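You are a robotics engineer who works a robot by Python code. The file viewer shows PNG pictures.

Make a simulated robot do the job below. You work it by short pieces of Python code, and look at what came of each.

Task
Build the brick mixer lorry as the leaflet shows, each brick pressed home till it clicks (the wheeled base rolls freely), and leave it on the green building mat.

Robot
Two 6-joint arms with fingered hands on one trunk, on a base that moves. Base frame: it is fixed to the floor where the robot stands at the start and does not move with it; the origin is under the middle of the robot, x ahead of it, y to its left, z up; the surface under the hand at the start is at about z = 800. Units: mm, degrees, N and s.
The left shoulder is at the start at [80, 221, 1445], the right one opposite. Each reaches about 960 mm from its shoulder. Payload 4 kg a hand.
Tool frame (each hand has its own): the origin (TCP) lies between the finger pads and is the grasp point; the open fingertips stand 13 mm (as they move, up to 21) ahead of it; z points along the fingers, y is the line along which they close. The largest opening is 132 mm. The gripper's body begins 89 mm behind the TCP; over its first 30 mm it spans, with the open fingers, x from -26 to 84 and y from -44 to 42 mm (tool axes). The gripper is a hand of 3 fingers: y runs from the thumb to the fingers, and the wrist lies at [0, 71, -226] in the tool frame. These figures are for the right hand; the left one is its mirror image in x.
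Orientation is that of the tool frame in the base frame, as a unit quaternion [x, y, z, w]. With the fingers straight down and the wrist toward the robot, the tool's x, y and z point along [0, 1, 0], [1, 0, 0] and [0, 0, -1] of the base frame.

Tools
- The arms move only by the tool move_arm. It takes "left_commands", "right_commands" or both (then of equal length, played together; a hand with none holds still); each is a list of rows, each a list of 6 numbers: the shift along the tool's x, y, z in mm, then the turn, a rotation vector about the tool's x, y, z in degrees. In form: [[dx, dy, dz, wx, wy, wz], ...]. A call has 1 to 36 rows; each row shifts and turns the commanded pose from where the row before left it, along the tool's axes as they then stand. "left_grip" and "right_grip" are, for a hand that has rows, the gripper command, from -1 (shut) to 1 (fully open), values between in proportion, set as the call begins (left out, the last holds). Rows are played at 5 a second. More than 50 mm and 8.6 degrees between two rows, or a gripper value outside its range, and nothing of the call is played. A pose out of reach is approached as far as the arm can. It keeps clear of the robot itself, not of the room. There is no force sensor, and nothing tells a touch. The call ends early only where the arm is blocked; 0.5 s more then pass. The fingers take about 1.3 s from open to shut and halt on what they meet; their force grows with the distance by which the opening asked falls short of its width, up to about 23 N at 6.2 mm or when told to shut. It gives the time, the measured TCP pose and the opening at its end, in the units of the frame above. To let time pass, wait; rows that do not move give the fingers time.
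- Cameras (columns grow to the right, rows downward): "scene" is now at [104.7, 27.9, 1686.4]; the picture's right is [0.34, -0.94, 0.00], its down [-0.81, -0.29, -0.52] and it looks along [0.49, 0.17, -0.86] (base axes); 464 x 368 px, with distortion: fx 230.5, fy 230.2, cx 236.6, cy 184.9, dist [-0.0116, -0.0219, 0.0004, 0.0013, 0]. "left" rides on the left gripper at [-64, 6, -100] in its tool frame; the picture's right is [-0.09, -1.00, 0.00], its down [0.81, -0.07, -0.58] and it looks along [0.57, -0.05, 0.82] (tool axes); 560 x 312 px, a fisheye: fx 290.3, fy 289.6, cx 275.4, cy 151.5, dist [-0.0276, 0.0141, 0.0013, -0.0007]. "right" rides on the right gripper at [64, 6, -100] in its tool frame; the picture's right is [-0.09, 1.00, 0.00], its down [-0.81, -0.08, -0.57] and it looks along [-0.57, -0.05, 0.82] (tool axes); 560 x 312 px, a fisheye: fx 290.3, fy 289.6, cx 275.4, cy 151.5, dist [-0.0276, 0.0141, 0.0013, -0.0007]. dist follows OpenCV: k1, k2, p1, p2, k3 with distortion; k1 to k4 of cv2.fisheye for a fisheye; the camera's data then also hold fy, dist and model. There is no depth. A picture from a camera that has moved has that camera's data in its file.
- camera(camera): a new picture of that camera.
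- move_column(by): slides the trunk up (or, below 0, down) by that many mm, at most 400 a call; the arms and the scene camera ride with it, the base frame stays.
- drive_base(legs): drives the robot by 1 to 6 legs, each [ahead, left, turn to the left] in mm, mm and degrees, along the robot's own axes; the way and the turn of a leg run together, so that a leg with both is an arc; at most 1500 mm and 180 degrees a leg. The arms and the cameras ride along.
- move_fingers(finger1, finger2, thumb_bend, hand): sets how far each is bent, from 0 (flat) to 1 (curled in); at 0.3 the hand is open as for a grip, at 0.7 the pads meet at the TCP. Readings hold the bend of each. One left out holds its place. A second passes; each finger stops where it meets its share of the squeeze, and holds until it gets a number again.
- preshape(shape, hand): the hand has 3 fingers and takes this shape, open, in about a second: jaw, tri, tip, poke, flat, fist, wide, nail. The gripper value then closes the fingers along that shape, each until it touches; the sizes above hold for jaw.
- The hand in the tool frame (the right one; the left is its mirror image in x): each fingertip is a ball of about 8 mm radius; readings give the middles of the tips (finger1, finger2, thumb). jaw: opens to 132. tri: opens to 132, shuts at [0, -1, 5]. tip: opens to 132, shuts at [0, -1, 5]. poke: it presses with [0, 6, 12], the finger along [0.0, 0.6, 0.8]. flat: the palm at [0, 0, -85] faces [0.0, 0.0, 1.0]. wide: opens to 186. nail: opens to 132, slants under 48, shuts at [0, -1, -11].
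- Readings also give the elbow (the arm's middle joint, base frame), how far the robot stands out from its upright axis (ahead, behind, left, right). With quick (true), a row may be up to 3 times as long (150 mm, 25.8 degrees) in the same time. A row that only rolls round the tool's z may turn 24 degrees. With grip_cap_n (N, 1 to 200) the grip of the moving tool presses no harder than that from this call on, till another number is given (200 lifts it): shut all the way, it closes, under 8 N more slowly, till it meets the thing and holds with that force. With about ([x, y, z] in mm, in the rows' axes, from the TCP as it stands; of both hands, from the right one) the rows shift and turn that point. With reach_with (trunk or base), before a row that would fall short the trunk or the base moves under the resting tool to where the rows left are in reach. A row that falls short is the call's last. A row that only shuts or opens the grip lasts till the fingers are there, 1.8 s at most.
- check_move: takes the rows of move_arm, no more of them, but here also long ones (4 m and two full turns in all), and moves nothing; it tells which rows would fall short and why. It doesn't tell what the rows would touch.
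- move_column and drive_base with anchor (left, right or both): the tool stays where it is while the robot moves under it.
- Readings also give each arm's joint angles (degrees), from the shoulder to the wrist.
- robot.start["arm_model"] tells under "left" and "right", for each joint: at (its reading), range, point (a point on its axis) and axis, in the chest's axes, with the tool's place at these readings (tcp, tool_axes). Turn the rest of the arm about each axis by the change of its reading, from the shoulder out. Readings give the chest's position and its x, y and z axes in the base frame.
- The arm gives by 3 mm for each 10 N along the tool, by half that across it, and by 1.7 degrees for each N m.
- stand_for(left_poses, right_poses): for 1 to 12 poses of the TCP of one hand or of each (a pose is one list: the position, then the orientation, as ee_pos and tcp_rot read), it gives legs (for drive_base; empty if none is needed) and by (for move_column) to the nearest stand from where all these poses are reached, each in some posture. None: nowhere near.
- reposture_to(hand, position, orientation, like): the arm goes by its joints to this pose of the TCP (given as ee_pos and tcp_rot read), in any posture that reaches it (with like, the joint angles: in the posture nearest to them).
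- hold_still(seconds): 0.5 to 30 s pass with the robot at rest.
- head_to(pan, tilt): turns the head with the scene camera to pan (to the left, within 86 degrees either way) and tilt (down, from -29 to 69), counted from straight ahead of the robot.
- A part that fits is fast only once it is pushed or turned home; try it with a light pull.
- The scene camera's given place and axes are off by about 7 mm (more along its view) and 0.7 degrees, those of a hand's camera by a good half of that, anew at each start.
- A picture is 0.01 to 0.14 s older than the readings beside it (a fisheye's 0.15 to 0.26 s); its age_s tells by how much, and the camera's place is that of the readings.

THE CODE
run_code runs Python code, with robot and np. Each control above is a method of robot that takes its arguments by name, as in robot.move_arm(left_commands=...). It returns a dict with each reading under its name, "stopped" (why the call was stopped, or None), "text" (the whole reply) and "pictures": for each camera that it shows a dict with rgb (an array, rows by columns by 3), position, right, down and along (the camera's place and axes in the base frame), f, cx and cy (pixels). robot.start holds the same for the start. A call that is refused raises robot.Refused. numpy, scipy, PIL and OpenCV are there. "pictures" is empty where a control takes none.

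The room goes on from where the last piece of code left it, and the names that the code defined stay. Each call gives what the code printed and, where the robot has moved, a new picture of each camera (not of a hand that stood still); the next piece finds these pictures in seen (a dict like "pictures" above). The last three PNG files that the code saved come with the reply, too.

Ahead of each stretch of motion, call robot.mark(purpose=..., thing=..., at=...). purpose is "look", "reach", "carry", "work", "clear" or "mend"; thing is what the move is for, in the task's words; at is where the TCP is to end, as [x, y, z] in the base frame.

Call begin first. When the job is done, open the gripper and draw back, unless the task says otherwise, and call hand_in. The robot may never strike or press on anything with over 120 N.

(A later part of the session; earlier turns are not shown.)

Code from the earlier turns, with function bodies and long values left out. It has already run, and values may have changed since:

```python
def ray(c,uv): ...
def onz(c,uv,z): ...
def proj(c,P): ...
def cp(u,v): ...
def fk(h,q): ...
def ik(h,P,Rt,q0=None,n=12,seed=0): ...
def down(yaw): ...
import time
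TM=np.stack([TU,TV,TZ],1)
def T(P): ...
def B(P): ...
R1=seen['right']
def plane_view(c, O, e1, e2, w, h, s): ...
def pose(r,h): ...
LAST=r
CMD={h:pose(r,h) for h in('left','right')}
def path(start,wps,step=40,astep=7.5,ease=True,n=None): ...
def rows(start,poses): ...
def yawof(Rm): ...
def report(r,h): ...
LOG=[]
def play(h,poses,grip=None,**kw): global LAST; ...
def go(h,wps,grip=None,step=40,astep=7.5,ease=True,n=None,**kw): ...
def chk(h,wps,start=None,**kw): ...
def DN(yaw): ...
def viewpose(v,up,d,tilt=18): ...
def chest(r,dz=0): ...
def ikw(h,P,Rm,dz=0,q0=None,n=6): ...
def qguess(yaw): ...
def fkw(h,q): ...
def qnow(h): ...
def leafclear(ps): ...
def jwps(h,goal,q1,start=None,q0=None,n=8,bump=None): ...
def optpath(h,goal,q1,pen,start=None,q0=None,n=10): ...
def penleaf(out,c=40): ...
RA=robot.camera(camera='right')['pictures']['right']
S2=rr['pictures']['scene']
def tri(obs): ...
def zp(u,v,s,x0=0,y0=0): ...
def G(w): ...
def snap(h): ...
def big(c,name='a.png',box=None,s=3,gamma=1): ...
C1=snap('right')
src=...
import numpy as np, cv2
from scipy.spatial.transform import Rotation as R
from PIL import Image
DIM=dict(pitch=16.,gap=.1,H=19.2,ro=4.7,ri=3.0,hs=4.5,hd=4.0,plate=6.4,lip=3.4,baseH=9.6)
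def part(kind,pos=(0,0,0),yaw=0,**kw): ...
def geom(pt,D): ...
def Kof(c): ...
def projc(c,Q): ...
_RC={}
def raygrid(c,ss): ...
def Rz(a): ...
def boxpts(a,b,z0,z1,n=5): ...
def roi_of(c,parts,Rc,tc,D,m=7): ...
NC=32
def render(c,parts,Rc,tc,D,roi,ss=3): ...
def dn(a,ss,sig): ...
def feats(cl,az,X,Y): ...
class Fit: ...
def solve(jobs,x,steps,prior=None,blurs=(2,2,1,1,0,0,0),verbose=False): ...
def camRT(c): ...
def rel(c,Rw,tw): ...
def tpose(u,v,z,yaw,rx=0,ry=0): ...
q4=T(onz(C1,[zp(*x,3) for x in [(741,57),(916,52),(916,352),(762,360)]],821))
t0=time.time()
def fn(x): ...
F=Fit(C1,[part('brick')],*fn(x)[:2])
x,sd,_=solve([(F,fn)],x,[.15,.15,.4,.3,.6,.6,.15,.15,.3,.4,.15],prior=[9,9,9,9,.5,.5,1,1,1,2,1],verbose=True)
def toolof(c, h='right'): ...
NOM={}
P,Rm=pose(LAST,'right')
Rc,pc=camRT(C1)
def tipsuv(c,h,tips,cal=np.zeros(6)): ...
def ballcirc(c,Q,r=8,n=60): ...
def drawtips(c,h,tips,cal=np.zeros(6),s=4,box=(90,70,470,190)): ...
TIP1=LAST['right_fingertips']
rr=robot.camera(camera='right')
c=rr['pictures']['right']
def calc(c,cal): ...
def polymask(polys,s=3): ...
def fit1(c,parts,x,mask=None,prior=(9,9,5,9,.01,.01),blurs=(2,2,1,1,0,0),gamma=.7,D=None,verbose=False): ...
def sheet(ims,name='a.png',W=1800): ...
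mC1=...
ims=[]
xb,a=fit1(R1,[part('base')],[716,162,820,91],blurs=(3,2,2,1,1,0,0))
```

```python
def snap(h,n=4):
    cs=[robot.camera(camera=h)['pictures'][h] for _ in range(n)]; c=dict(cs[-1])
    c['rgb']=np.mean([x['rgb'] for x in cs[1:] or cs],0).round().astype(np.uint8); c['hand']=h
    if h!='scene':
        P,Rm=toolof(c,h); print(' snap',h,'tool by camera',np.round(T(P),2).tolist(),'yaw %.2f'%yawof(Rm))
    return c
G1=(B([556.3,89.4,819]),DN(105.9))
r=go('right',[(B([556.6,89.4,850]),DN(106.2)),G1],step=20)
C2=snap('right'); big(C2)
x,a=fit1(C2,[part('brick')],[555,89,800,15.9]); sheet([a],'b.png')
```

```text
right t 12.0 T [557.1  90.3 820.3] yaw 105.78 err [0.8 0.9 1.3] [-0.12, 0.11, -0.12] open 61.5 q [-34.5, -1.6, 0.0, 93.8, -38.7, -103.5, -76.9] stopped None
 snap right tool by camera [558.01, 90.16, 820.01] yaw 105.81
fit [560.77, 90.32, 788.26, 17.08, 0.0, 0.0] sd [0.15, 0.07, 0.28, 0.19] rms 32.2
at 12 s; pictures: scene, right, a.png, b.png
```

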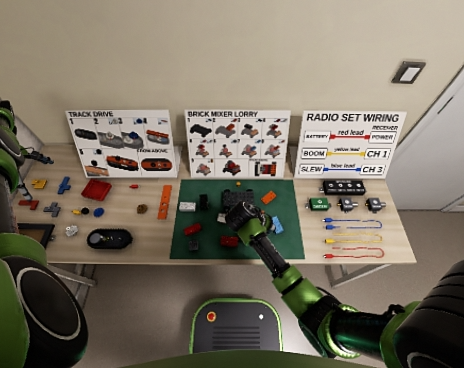

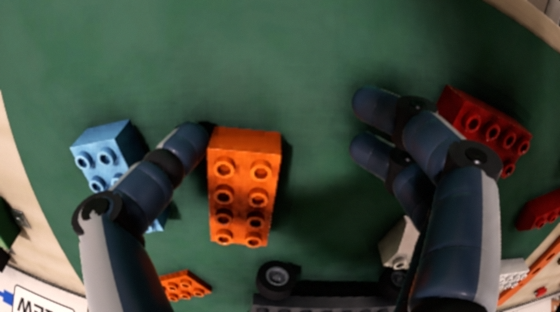

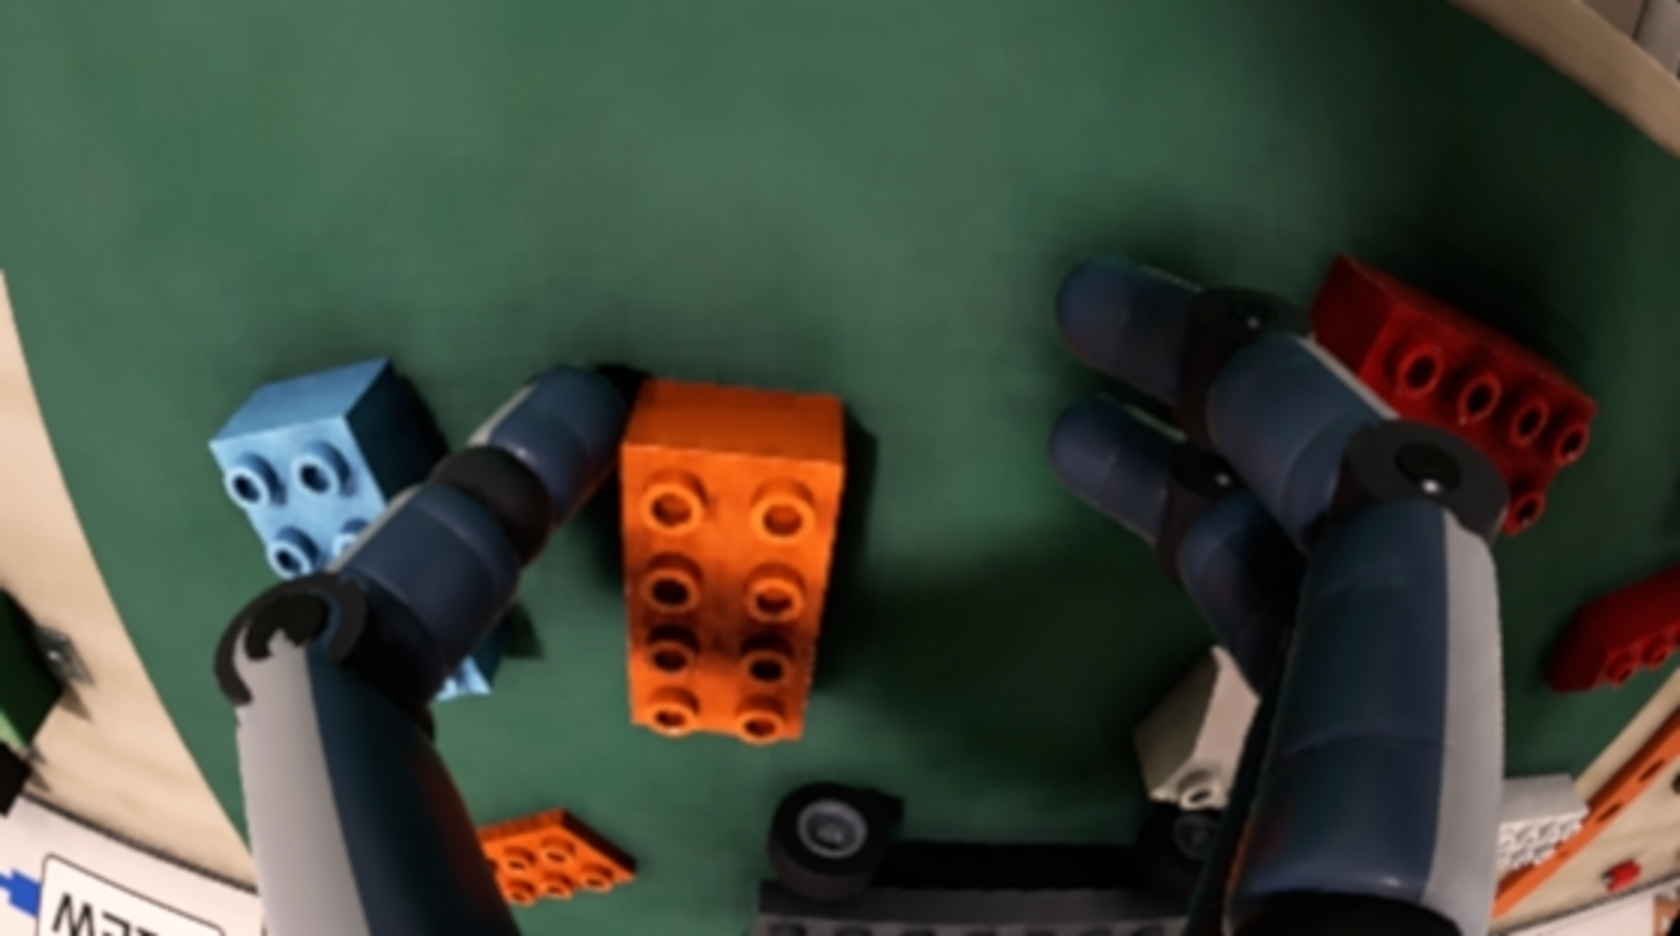

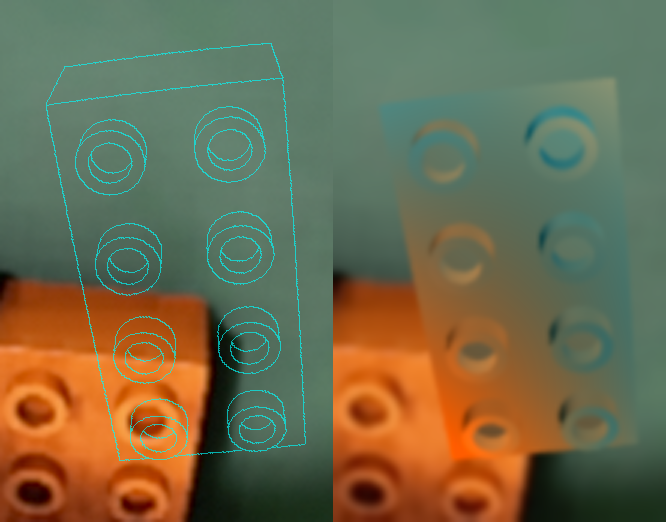

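```python
print('orange now',T(onz(C2,[zp(*x,3) for x in [(623,440),(843,465),(800,738),(633,722)]],820)))
print('blue C1',T(onz(C1,[zp(*x,3) for x in [(350,243),(476,214)]],820)),'C2',T(onz(C2,[zp(*x,3) for x in [(210,442),(346,415)]],820)))
print('red C1',T(onz(C1,[zp(*x,3) for x in [(1222,150)]],801)),'C2',T(onz(C2,[zp(*x,3) for x in [(1343,255)]],801)))
print('plate C1',T(onz(C1,[zp(*x,3) for x in [(635,697)]],806)),'C2',T(onz(C2,[zp(*x,3) for x in [(633,875)]],806)))
print(LAST['text'])
S3=snap('scene'); big(S3,'a.png',(170,165,310,265),9)
big(S2,'b.png',(170,165,310,265),9)
```

```text
orange now [[566.3  62.4 820. ]
 [564.9  93.6 820. ]
 [629.4  98.  820. ]
 [631.6  66.  820. ]]
blue C1 [[580.  -11.8 820. ]
 [568.9  18.2 820. ]] C2 [[580.  -12.1 820. ]
 [569.6  17.9 820. ]]
red C1 [[521.7 170.4 801. ]] C2 [[521.7 169.3 801. ]]
plate C1 [[727.2  66.1 806. ]] C2 [[727.7  65.1 806. ]]
time: 12.0
left_ee_pos: [519.8, 957.2, 1033.4]
left_tcp_rot: [0.642, 0.767, -0.004, 0.0]
left_opening: 131.9
left_shape: jaw
left_bend: [0.3, 0.3, 0.3]
left_fingertips: [[-11.8, 74.6, 4.6], [11.8, 74.3, 4.6], [0.5, -74.8, 4.1]]
left_joint angles: [41.7, 73.3, 0.0, 3.9, -26.6, -107.5, -42.8]
left_elbow: [388.0, 716.8, 1372.1]
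right_ee_pos: [532.6, 186.6, 820.3]
right_tcp_rot: [-0.224, 0.975, -0.001, -0.001]
right_opening: 61.5
right_shape: jaw
right_bend: [0.51, 0.51, 0.51]
right_fingertips: [[12.6, 39.5, 5.4], [-11.4, 39.8, 5.2], [-0.4, -39.9, 3.3]]
right_joint angles: [-34.5, -1.6, 0.0, 93.8, -38.7, -103.5, -76.9]
right_elbow: [256.0, 6.3, 1070.8]
right joints allow a turn about the tool's z of: [20.0, -90.0]
trunk travel left (down, up): [-698.0, 142.0]
robot x, y, heading: [119.4, 194.0, 9.9]
stands out: [669.0, 290.0, 740.0, 318.0]
chest position: [121.6, 194.9, 1447.0]
chest axes: [[0.9846, 0.1751, -0.0025], [-0.1751, 0.9846, -0.0017], [0.0022, 0.0021, 1.0]]
head pan, tilt: [0.1, 58.0]
at 12 s; pictures: a.png, b.png
```

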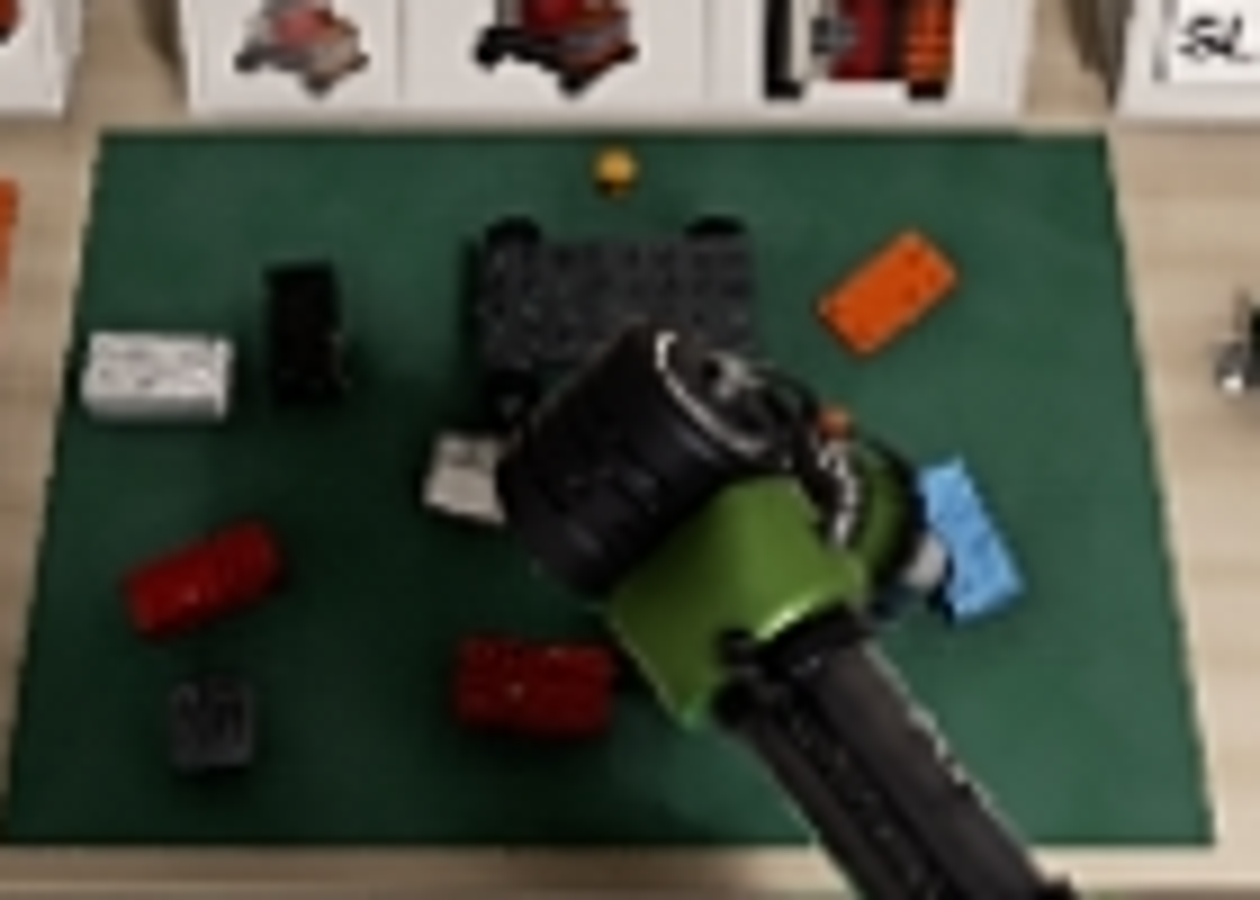

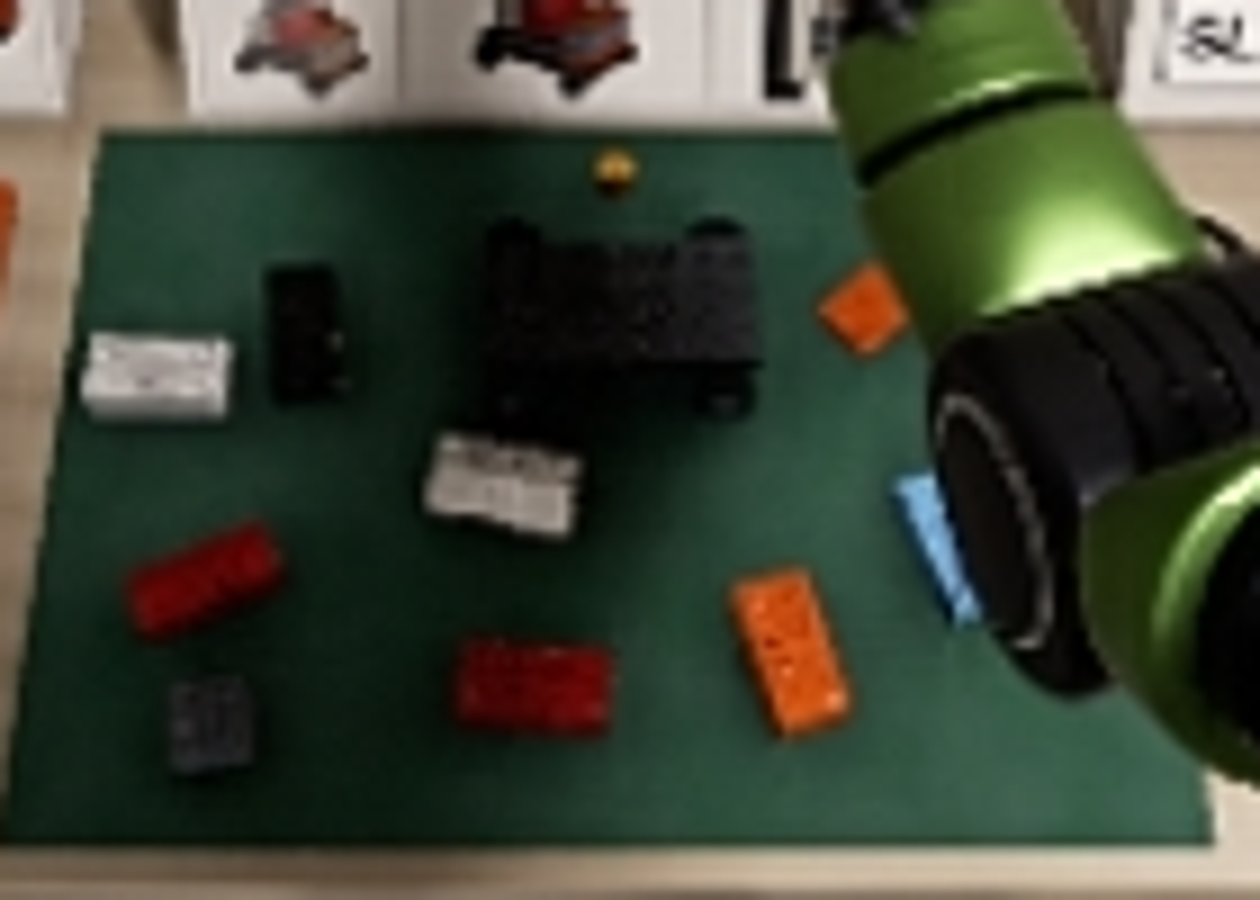

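```python
x,a=fit1(C2,[part('brick')],[598,80,800,3.5],mask=mC1); 
xbl,b=fit1(C1,[part('brick')],[604.5,14.5,800,20.5],mask=mC1); sheet([a,b],'b.png')
robot.mark(purpose="reach",thing="orange 2x4 brick",at=B([x[0]-1,x[1]+1,819]).round().tolist())
r=go('right',[(B([577,x[1]+.5,818.5]),DN(97))],step=14,astep=5)
r=go('right',[(B([x[0]-1.5,x[1]+1,818.5]),DN(90+x[3]))],step=10,grip=G(45))
C3=snap('right'); big(C3)
```

```text
fit [597.52, 79.94, 801.1, 3.66, 0.0, 0.0] sd [0.13, 0.04, 0.14, 0.1] rms 33.6
fit [605.25, 13.02, 800.03, 18.99, 0.0, 0.0] sd [0.08, 0.06, 0.14, 0.09] rms 18.4
right t 13.0 T [578.1  81.4 819.2] yaw 96.92 err [1.1 0.9 0.7] [-0.23, -0.11, -0.08] open 61.5 q [-31.1, 1.9, 0.0, 89.9, -37.8, -106.5, -72.0] stopped None
right t 14.2 T [597.3  81.3 818.7] yaw 93.57 err [1.3 0.4 0.2] [0.12, 0.11, -0.09] open 41.2 q [-29.3, 5.2, 0.0, 85.9, -37.0, -107.0, -70.2] stopped None
 snap right tool by camera [597.8, 82.09, 818.18] yaw 93.46
at 14 s; pictures: scene, right, b.png, a.png
```

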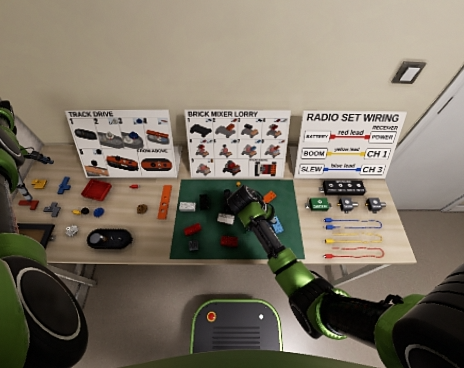

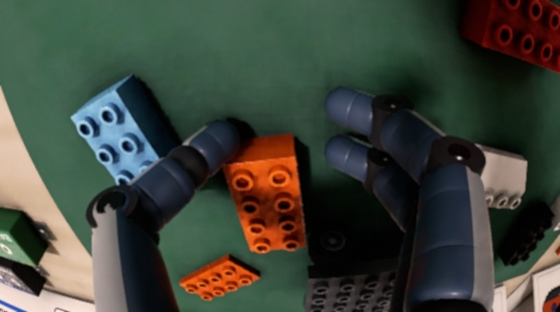

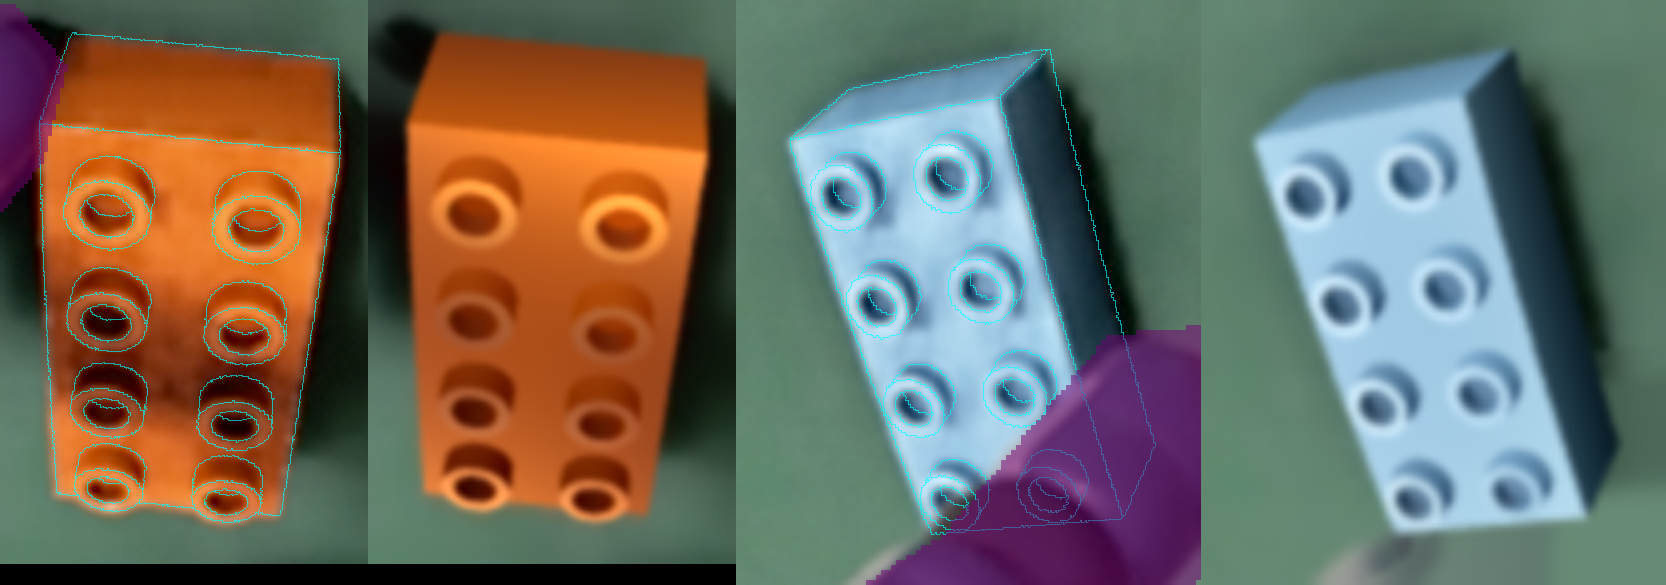

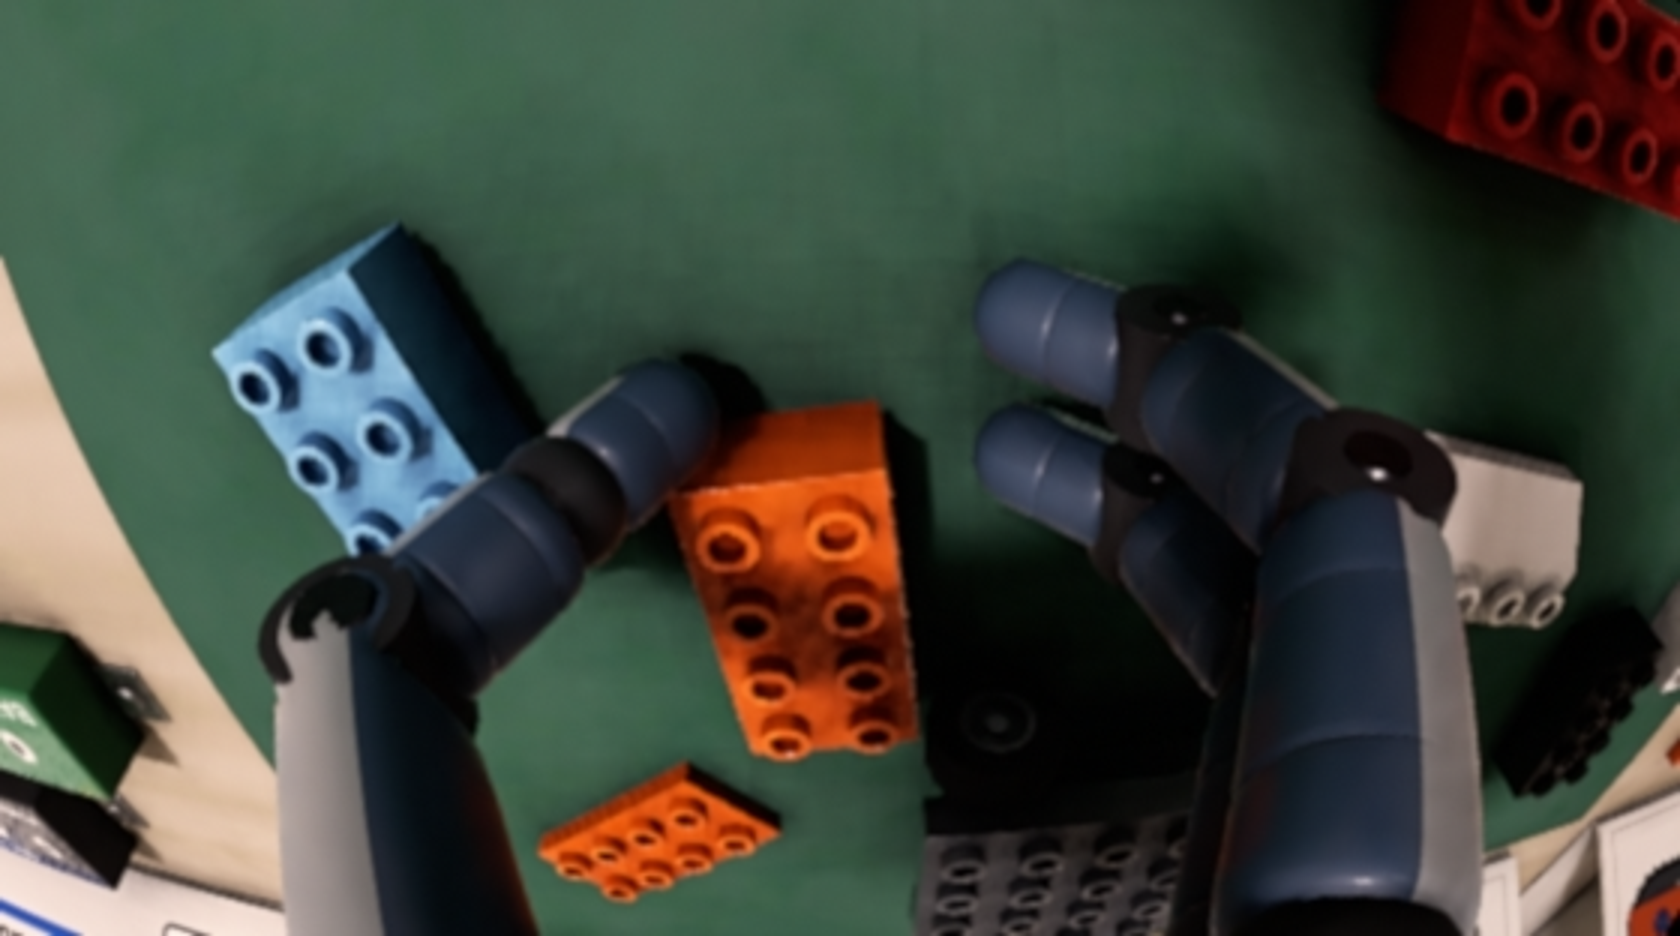

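```python
q4=T(onz(C3,[zp(*x,3) for x in [(668,492),(886,468),(918,738),(752,750)]],820)); print(q4,q4.mean(0))
mC3=polymask([[(380,550),(560,420),(660,350),(725,390),(715,470),(600,580),(470,720),(550,936),(270,936),(250,620)],[(965,300),(1020,250),(1240,300),(1460,450),(1490,936),(1160,936),(1200,690),(965,470)]])
d=q4[2]+q4[3]-q4[0]-q4[1]
x3,a=fit1(C3,[part('brick')],[*q4.mean(0)[:2],801,np.degrees(np.arctan2(d[1],d[0]))],mask=mC3)
xbl2,b=fit1(C3,[part('brick')],[605.2,13,800,19],mask=mC3); sheet([a,b],'b.png')
for r_ in LOG[-3:]:
    P,Rm=pose(r_,'right'); print(r_['right_fingertips'],r_['right_bend'],T(P+np.array(r_['right_fingertips'])@Rm.T).tolist())
print(LOG[-1]['text'])
S4=snap('scene'); big(S4,'a.png',(170,165,310,265),9)
```

```text
[[607.8  58.9 820. ]
 [604.6  89.9 820. ]
 [667.6  96.7 820. ]
 [670.3  65.3 820. ]] [637.6  77.7 820. ]
fit [639.31, 77.48, 799.42, 6.35, 0.0, 0.0] sd [0.14, 0.04, 0.14, 0.11] rms 32.2
fit [604.99, 13.19, 800.04, 18.57, 0.0, 0.0] sd [0.04, 0.05, 0.06, 0.06] rms 21.2
[[12.6, 39.5, 5.4], [-11.4, 39.8, 5.2], [-0.4, -39.9, 3.3]] [0.51, 0.51, 0.51] [[534.1940398056186, 124.88244065166609, 814.8709307426136], [557.2085754737312, 131.6972019628005, 815.0129738819727], [568.2975334317799, 52.013144282003374, 817.0589364740114]]
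[[12.6, 39.5, 5.4], [-11.4, 39.8, 5.2], [-0.4, -39.9, 3.3]] [0.51, 0.51, 0.51] [[560.8717114629573, 119.04766683933285, 813.6146419607412], [584.6602228767823, 122.23873366247221, 813.846627401178], [583.3416086063661, 41.80231892172938, 816.0702370928873]]
[[12.4, 29.2, 4.8], [-11.9, 29.6, 5.5], [0.4, -28.8, 4.1]] [0.57, 0.57, 0.57] [[583.113894142764, 109.69267089413532, 813.9866168372306], [607.3405636983642, 111.60540414453301, 813.24504165117], [598.7006771592837, 52.550395579737454, 814.5366778243013]]
time: 14.2
left_ee_pos: [519.9, 957.3, 1033.3]
left_tcp_rot: [0.642, 0.767, -0.004, 0.0]
left_opening: 131.9
left_shape: jaw
left_bend: [0.3, 0.3, 0.3]
left_fingertips: [[-11.8, 74.6, 4.6], [11.8, 74.3, 4.6], [0.5, -74.8, 4.1]]
left_joint angles: [41.7, 73.3, 0.0, 3.8, -26.6, -107.5, -42.8]
left_elbow: [388.9, 714.1, 1376.5]
right_ee_pos: [573.8, 184.8, 818.7]
right_tcp_rot: [-0.119, 0.993, 0.001, -0.001]
right_opening: 41.2
right_shape: jaw
right_bend: [0.57, 0.57, 0.57]
right_fingertips: [[12.4, 29.2, 4.8], [-11.9, 29.6, 5.5], [0.4, -28.8, 4.1]]
right_joint angles: [-29.3, 5.2, 0.0, 85.9, -37.0, -107.0, -70.2]
right_elbow: [290.1, 36.7, 1077.4]
right joints allow a turn about the tool's z of: [10.0, -100.0]
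trunk travel left (down, up): [-698.0, 142.0]
robot x, y, heading: [119.4, 194.0, 9.9]
stands out: [669.0, 290.0, 740.0, 316.0]
chest position: [121.9, 195.0, 1447.0]
chest axes: [[0.9846, 0.1751, -0.0027], [-0.1751, 0.9846, -0.0018], [0.0023, 0.0022, 1.0]]
head pan, tilt: [0.1, 58.0]
at 14 s; pictures: b.png, a.png
```

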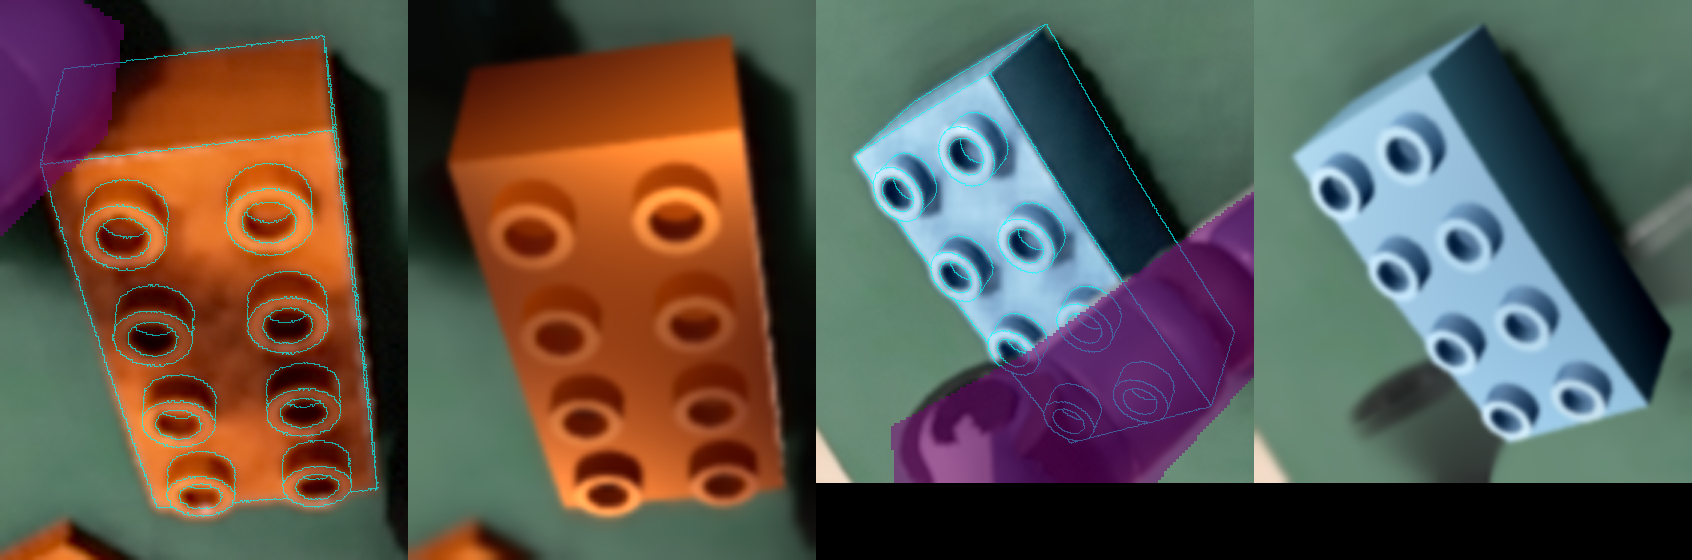

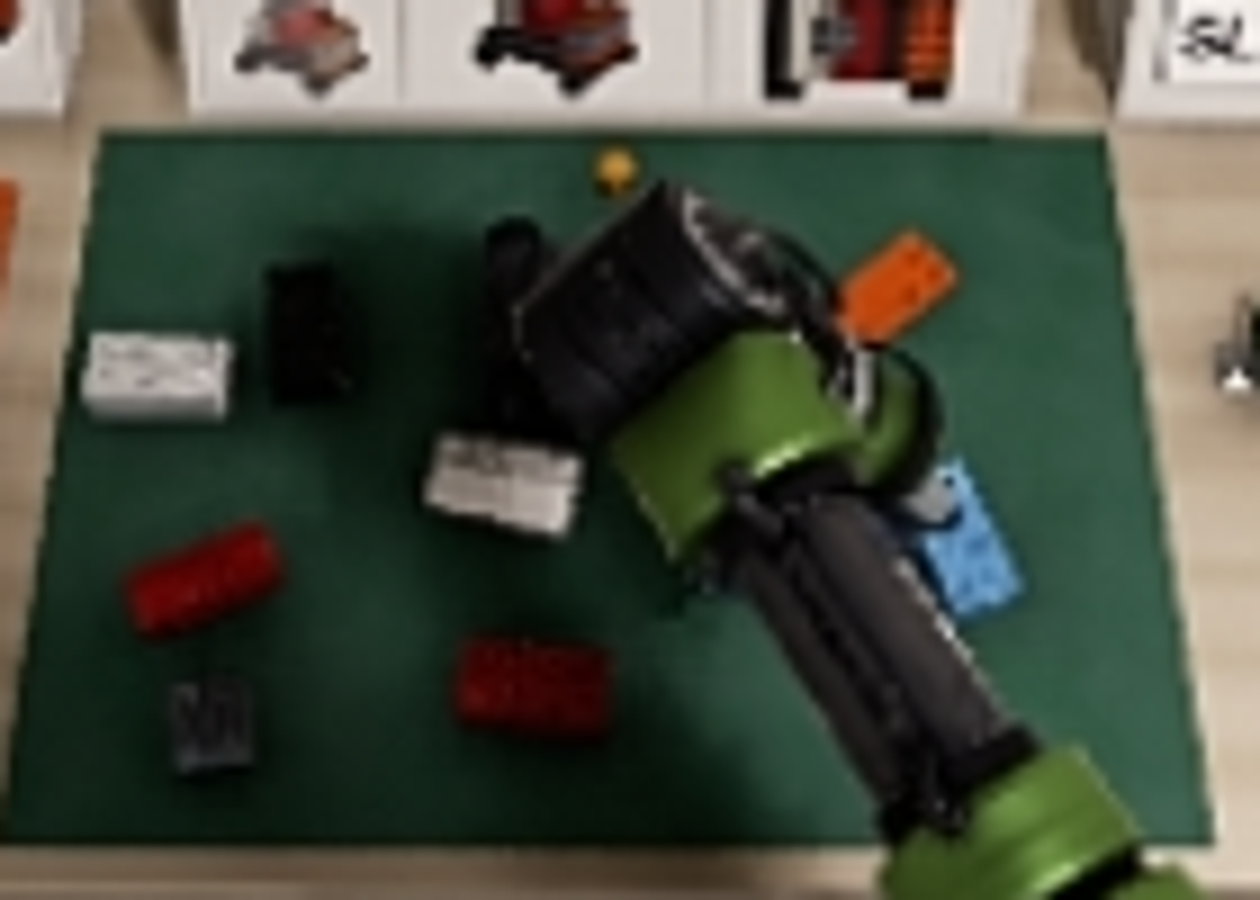

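```python
robot.mark(purpose="mend",thing="orange 2x4 brick",at=B([639,77.5,819]).round().tolist())
yw=90+x3[3]
r=go('right',[(B([597,80,838]),DN(94)),(B([620,78,847]),DN(95.5)),(B([638,77,839]),DN(yw)),(B([638.3,77,818.5]),DN(yw))],step=16,grip=G(48))
C4=snap('right'); big(C4)
```

```text
right t 16.0 T [639.2  77.  818.7] yaw 96.23 err [ 0.9 -0.   0.2] [-0.0, -0.11, -0.13] open 47.1 q [-26.6, 10.1, 0.0, 79.8, -38.2, -102.5, -74.0] stopped None
 snap right tool by camera [639.32, 77.81, 818.21] yaw 96.36
at 16 s; pictures: scene, right, a.png
```

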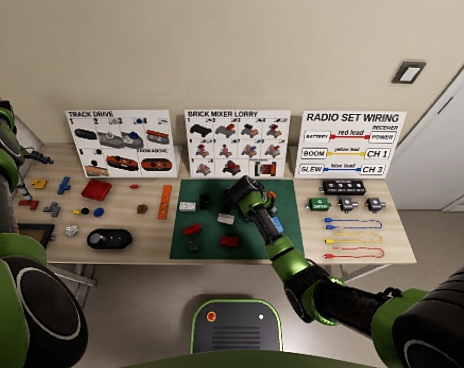

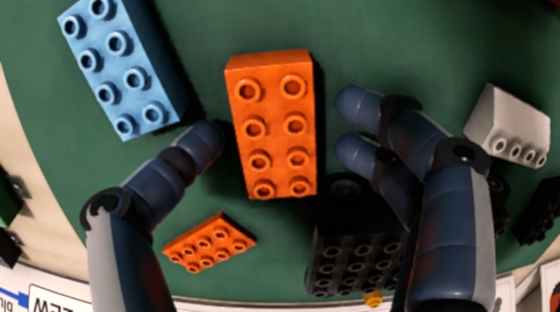

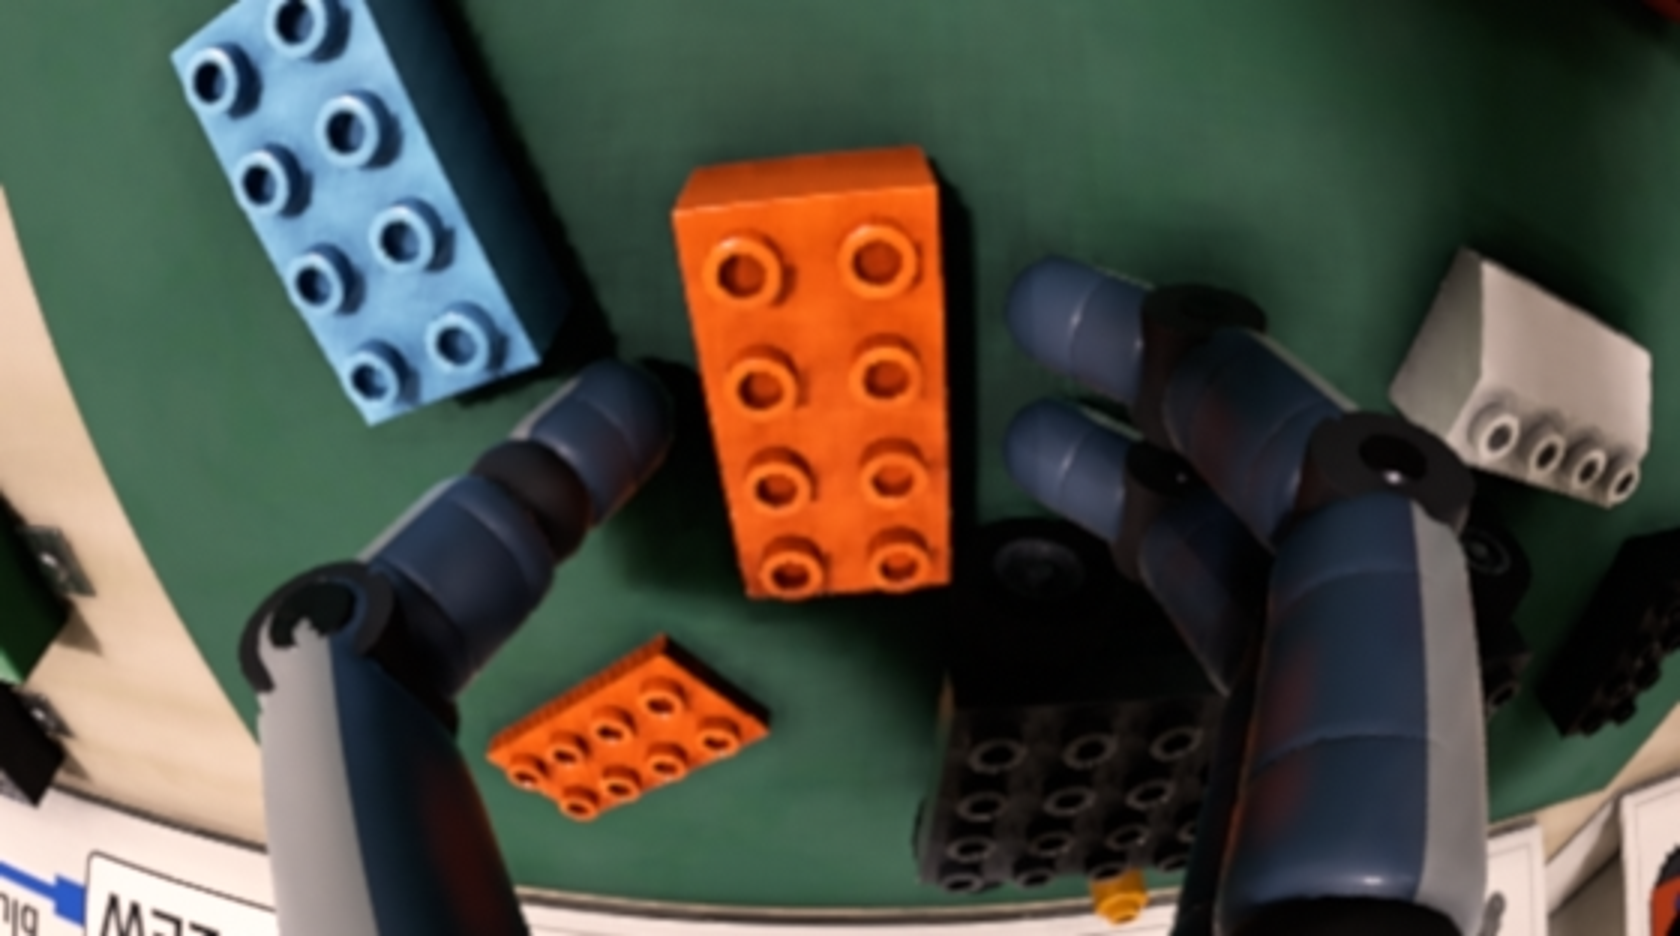

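```python
robot.mark(purpose="reach",thing="orange 2x4 brick",at=CMD['right'][0].round().tolist())
r=play('right',[CMD['right']],grip=-1)
print(r['right_fingertips'],r['right_bend'])
C5=snap('right',6); big(C5,gamma=.6)
def fmask(c,h,tips,grow=1.5):
    # capsules along each finger, from the tip outward and back
    m=np.zeros((312,560),np.uint8); Rtc,ptc=NOM[h]
    for i,t in enumerate(np.array(tips,float)):
        sg=-1 if i==2 else 1; w=abs(t[1])
        if i==2: t=t+[0,2,1]
        k1=np.array([t[0],sg*(w*.62+32),-26.]); k2=np.array([t[0],sg*(w*.35+42),-48.]); k3=np.array([t[0],sg*36,-90.])
        for a,b,r0,r1 in((t,k1,8.3 if i<2 else 9,10.5),(k1,k2,10.5,12.5),(k2,k3,12.5,12)):
            for s in np.linspace(0,1,14):
                Q=(a+(b-a)*s-ptc)@Rtc; cv2.fillConvexPoly(m,ballcirc(c,Q,r0+(r1-r0)*s+grow,20).round().astype(np.int32),1)
    return m>0
m5=fmask(C5,'right',r['right_fingertips'])
a=C5['rgb'].copy(); a[m5]=a[m5]//2+np.array([80,0,80],np.uint8); big(a,'b.png',s=2)
x5,a=fit1(C5,[part('brick')],[639.3,77.8,801,6.3],mask=m5,prior=(9,9,5,9,3,3))
xb5,b=fit1(C5,[part('base')],[716,161.5,820,90.3],mask=m5,gamma=.5); sheet([a,b],'c.png')
```

```text
right t 17.5 T [639.1  76.8 818.6] yaw 96.23 err [ 0.8 -0.2  0.1] [-0.0, -0.11, -0.13] open 28.0 q [-26.6, 10.0, 0.0, 79.9, -38.2, -102.5, -74.0] stopped None
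[[12.1, 21.8, 5.6], [-12.0, 20.5, 6.0], [0.2, -23.2, 2.6]] [0.62, 0.62, 0.61]
 snap right tool by camera [639.23, 77.66, 818.24] yaw 96.36
fit [639.06, 78.26, 800.53, 6.65, -0.17, -0.7] sd [0.05, 0.04, 0.06, 0.04, 0.13, 0.07] rms 19.1
fit [717.9, 163.04, 819.91, 90.21, 0.0, 0.0] sd [0.17, 0.07, 0.13, 0.13] rms 26.2
at 17 s; pictures: scene, right, a.png, b.png, c.png
```

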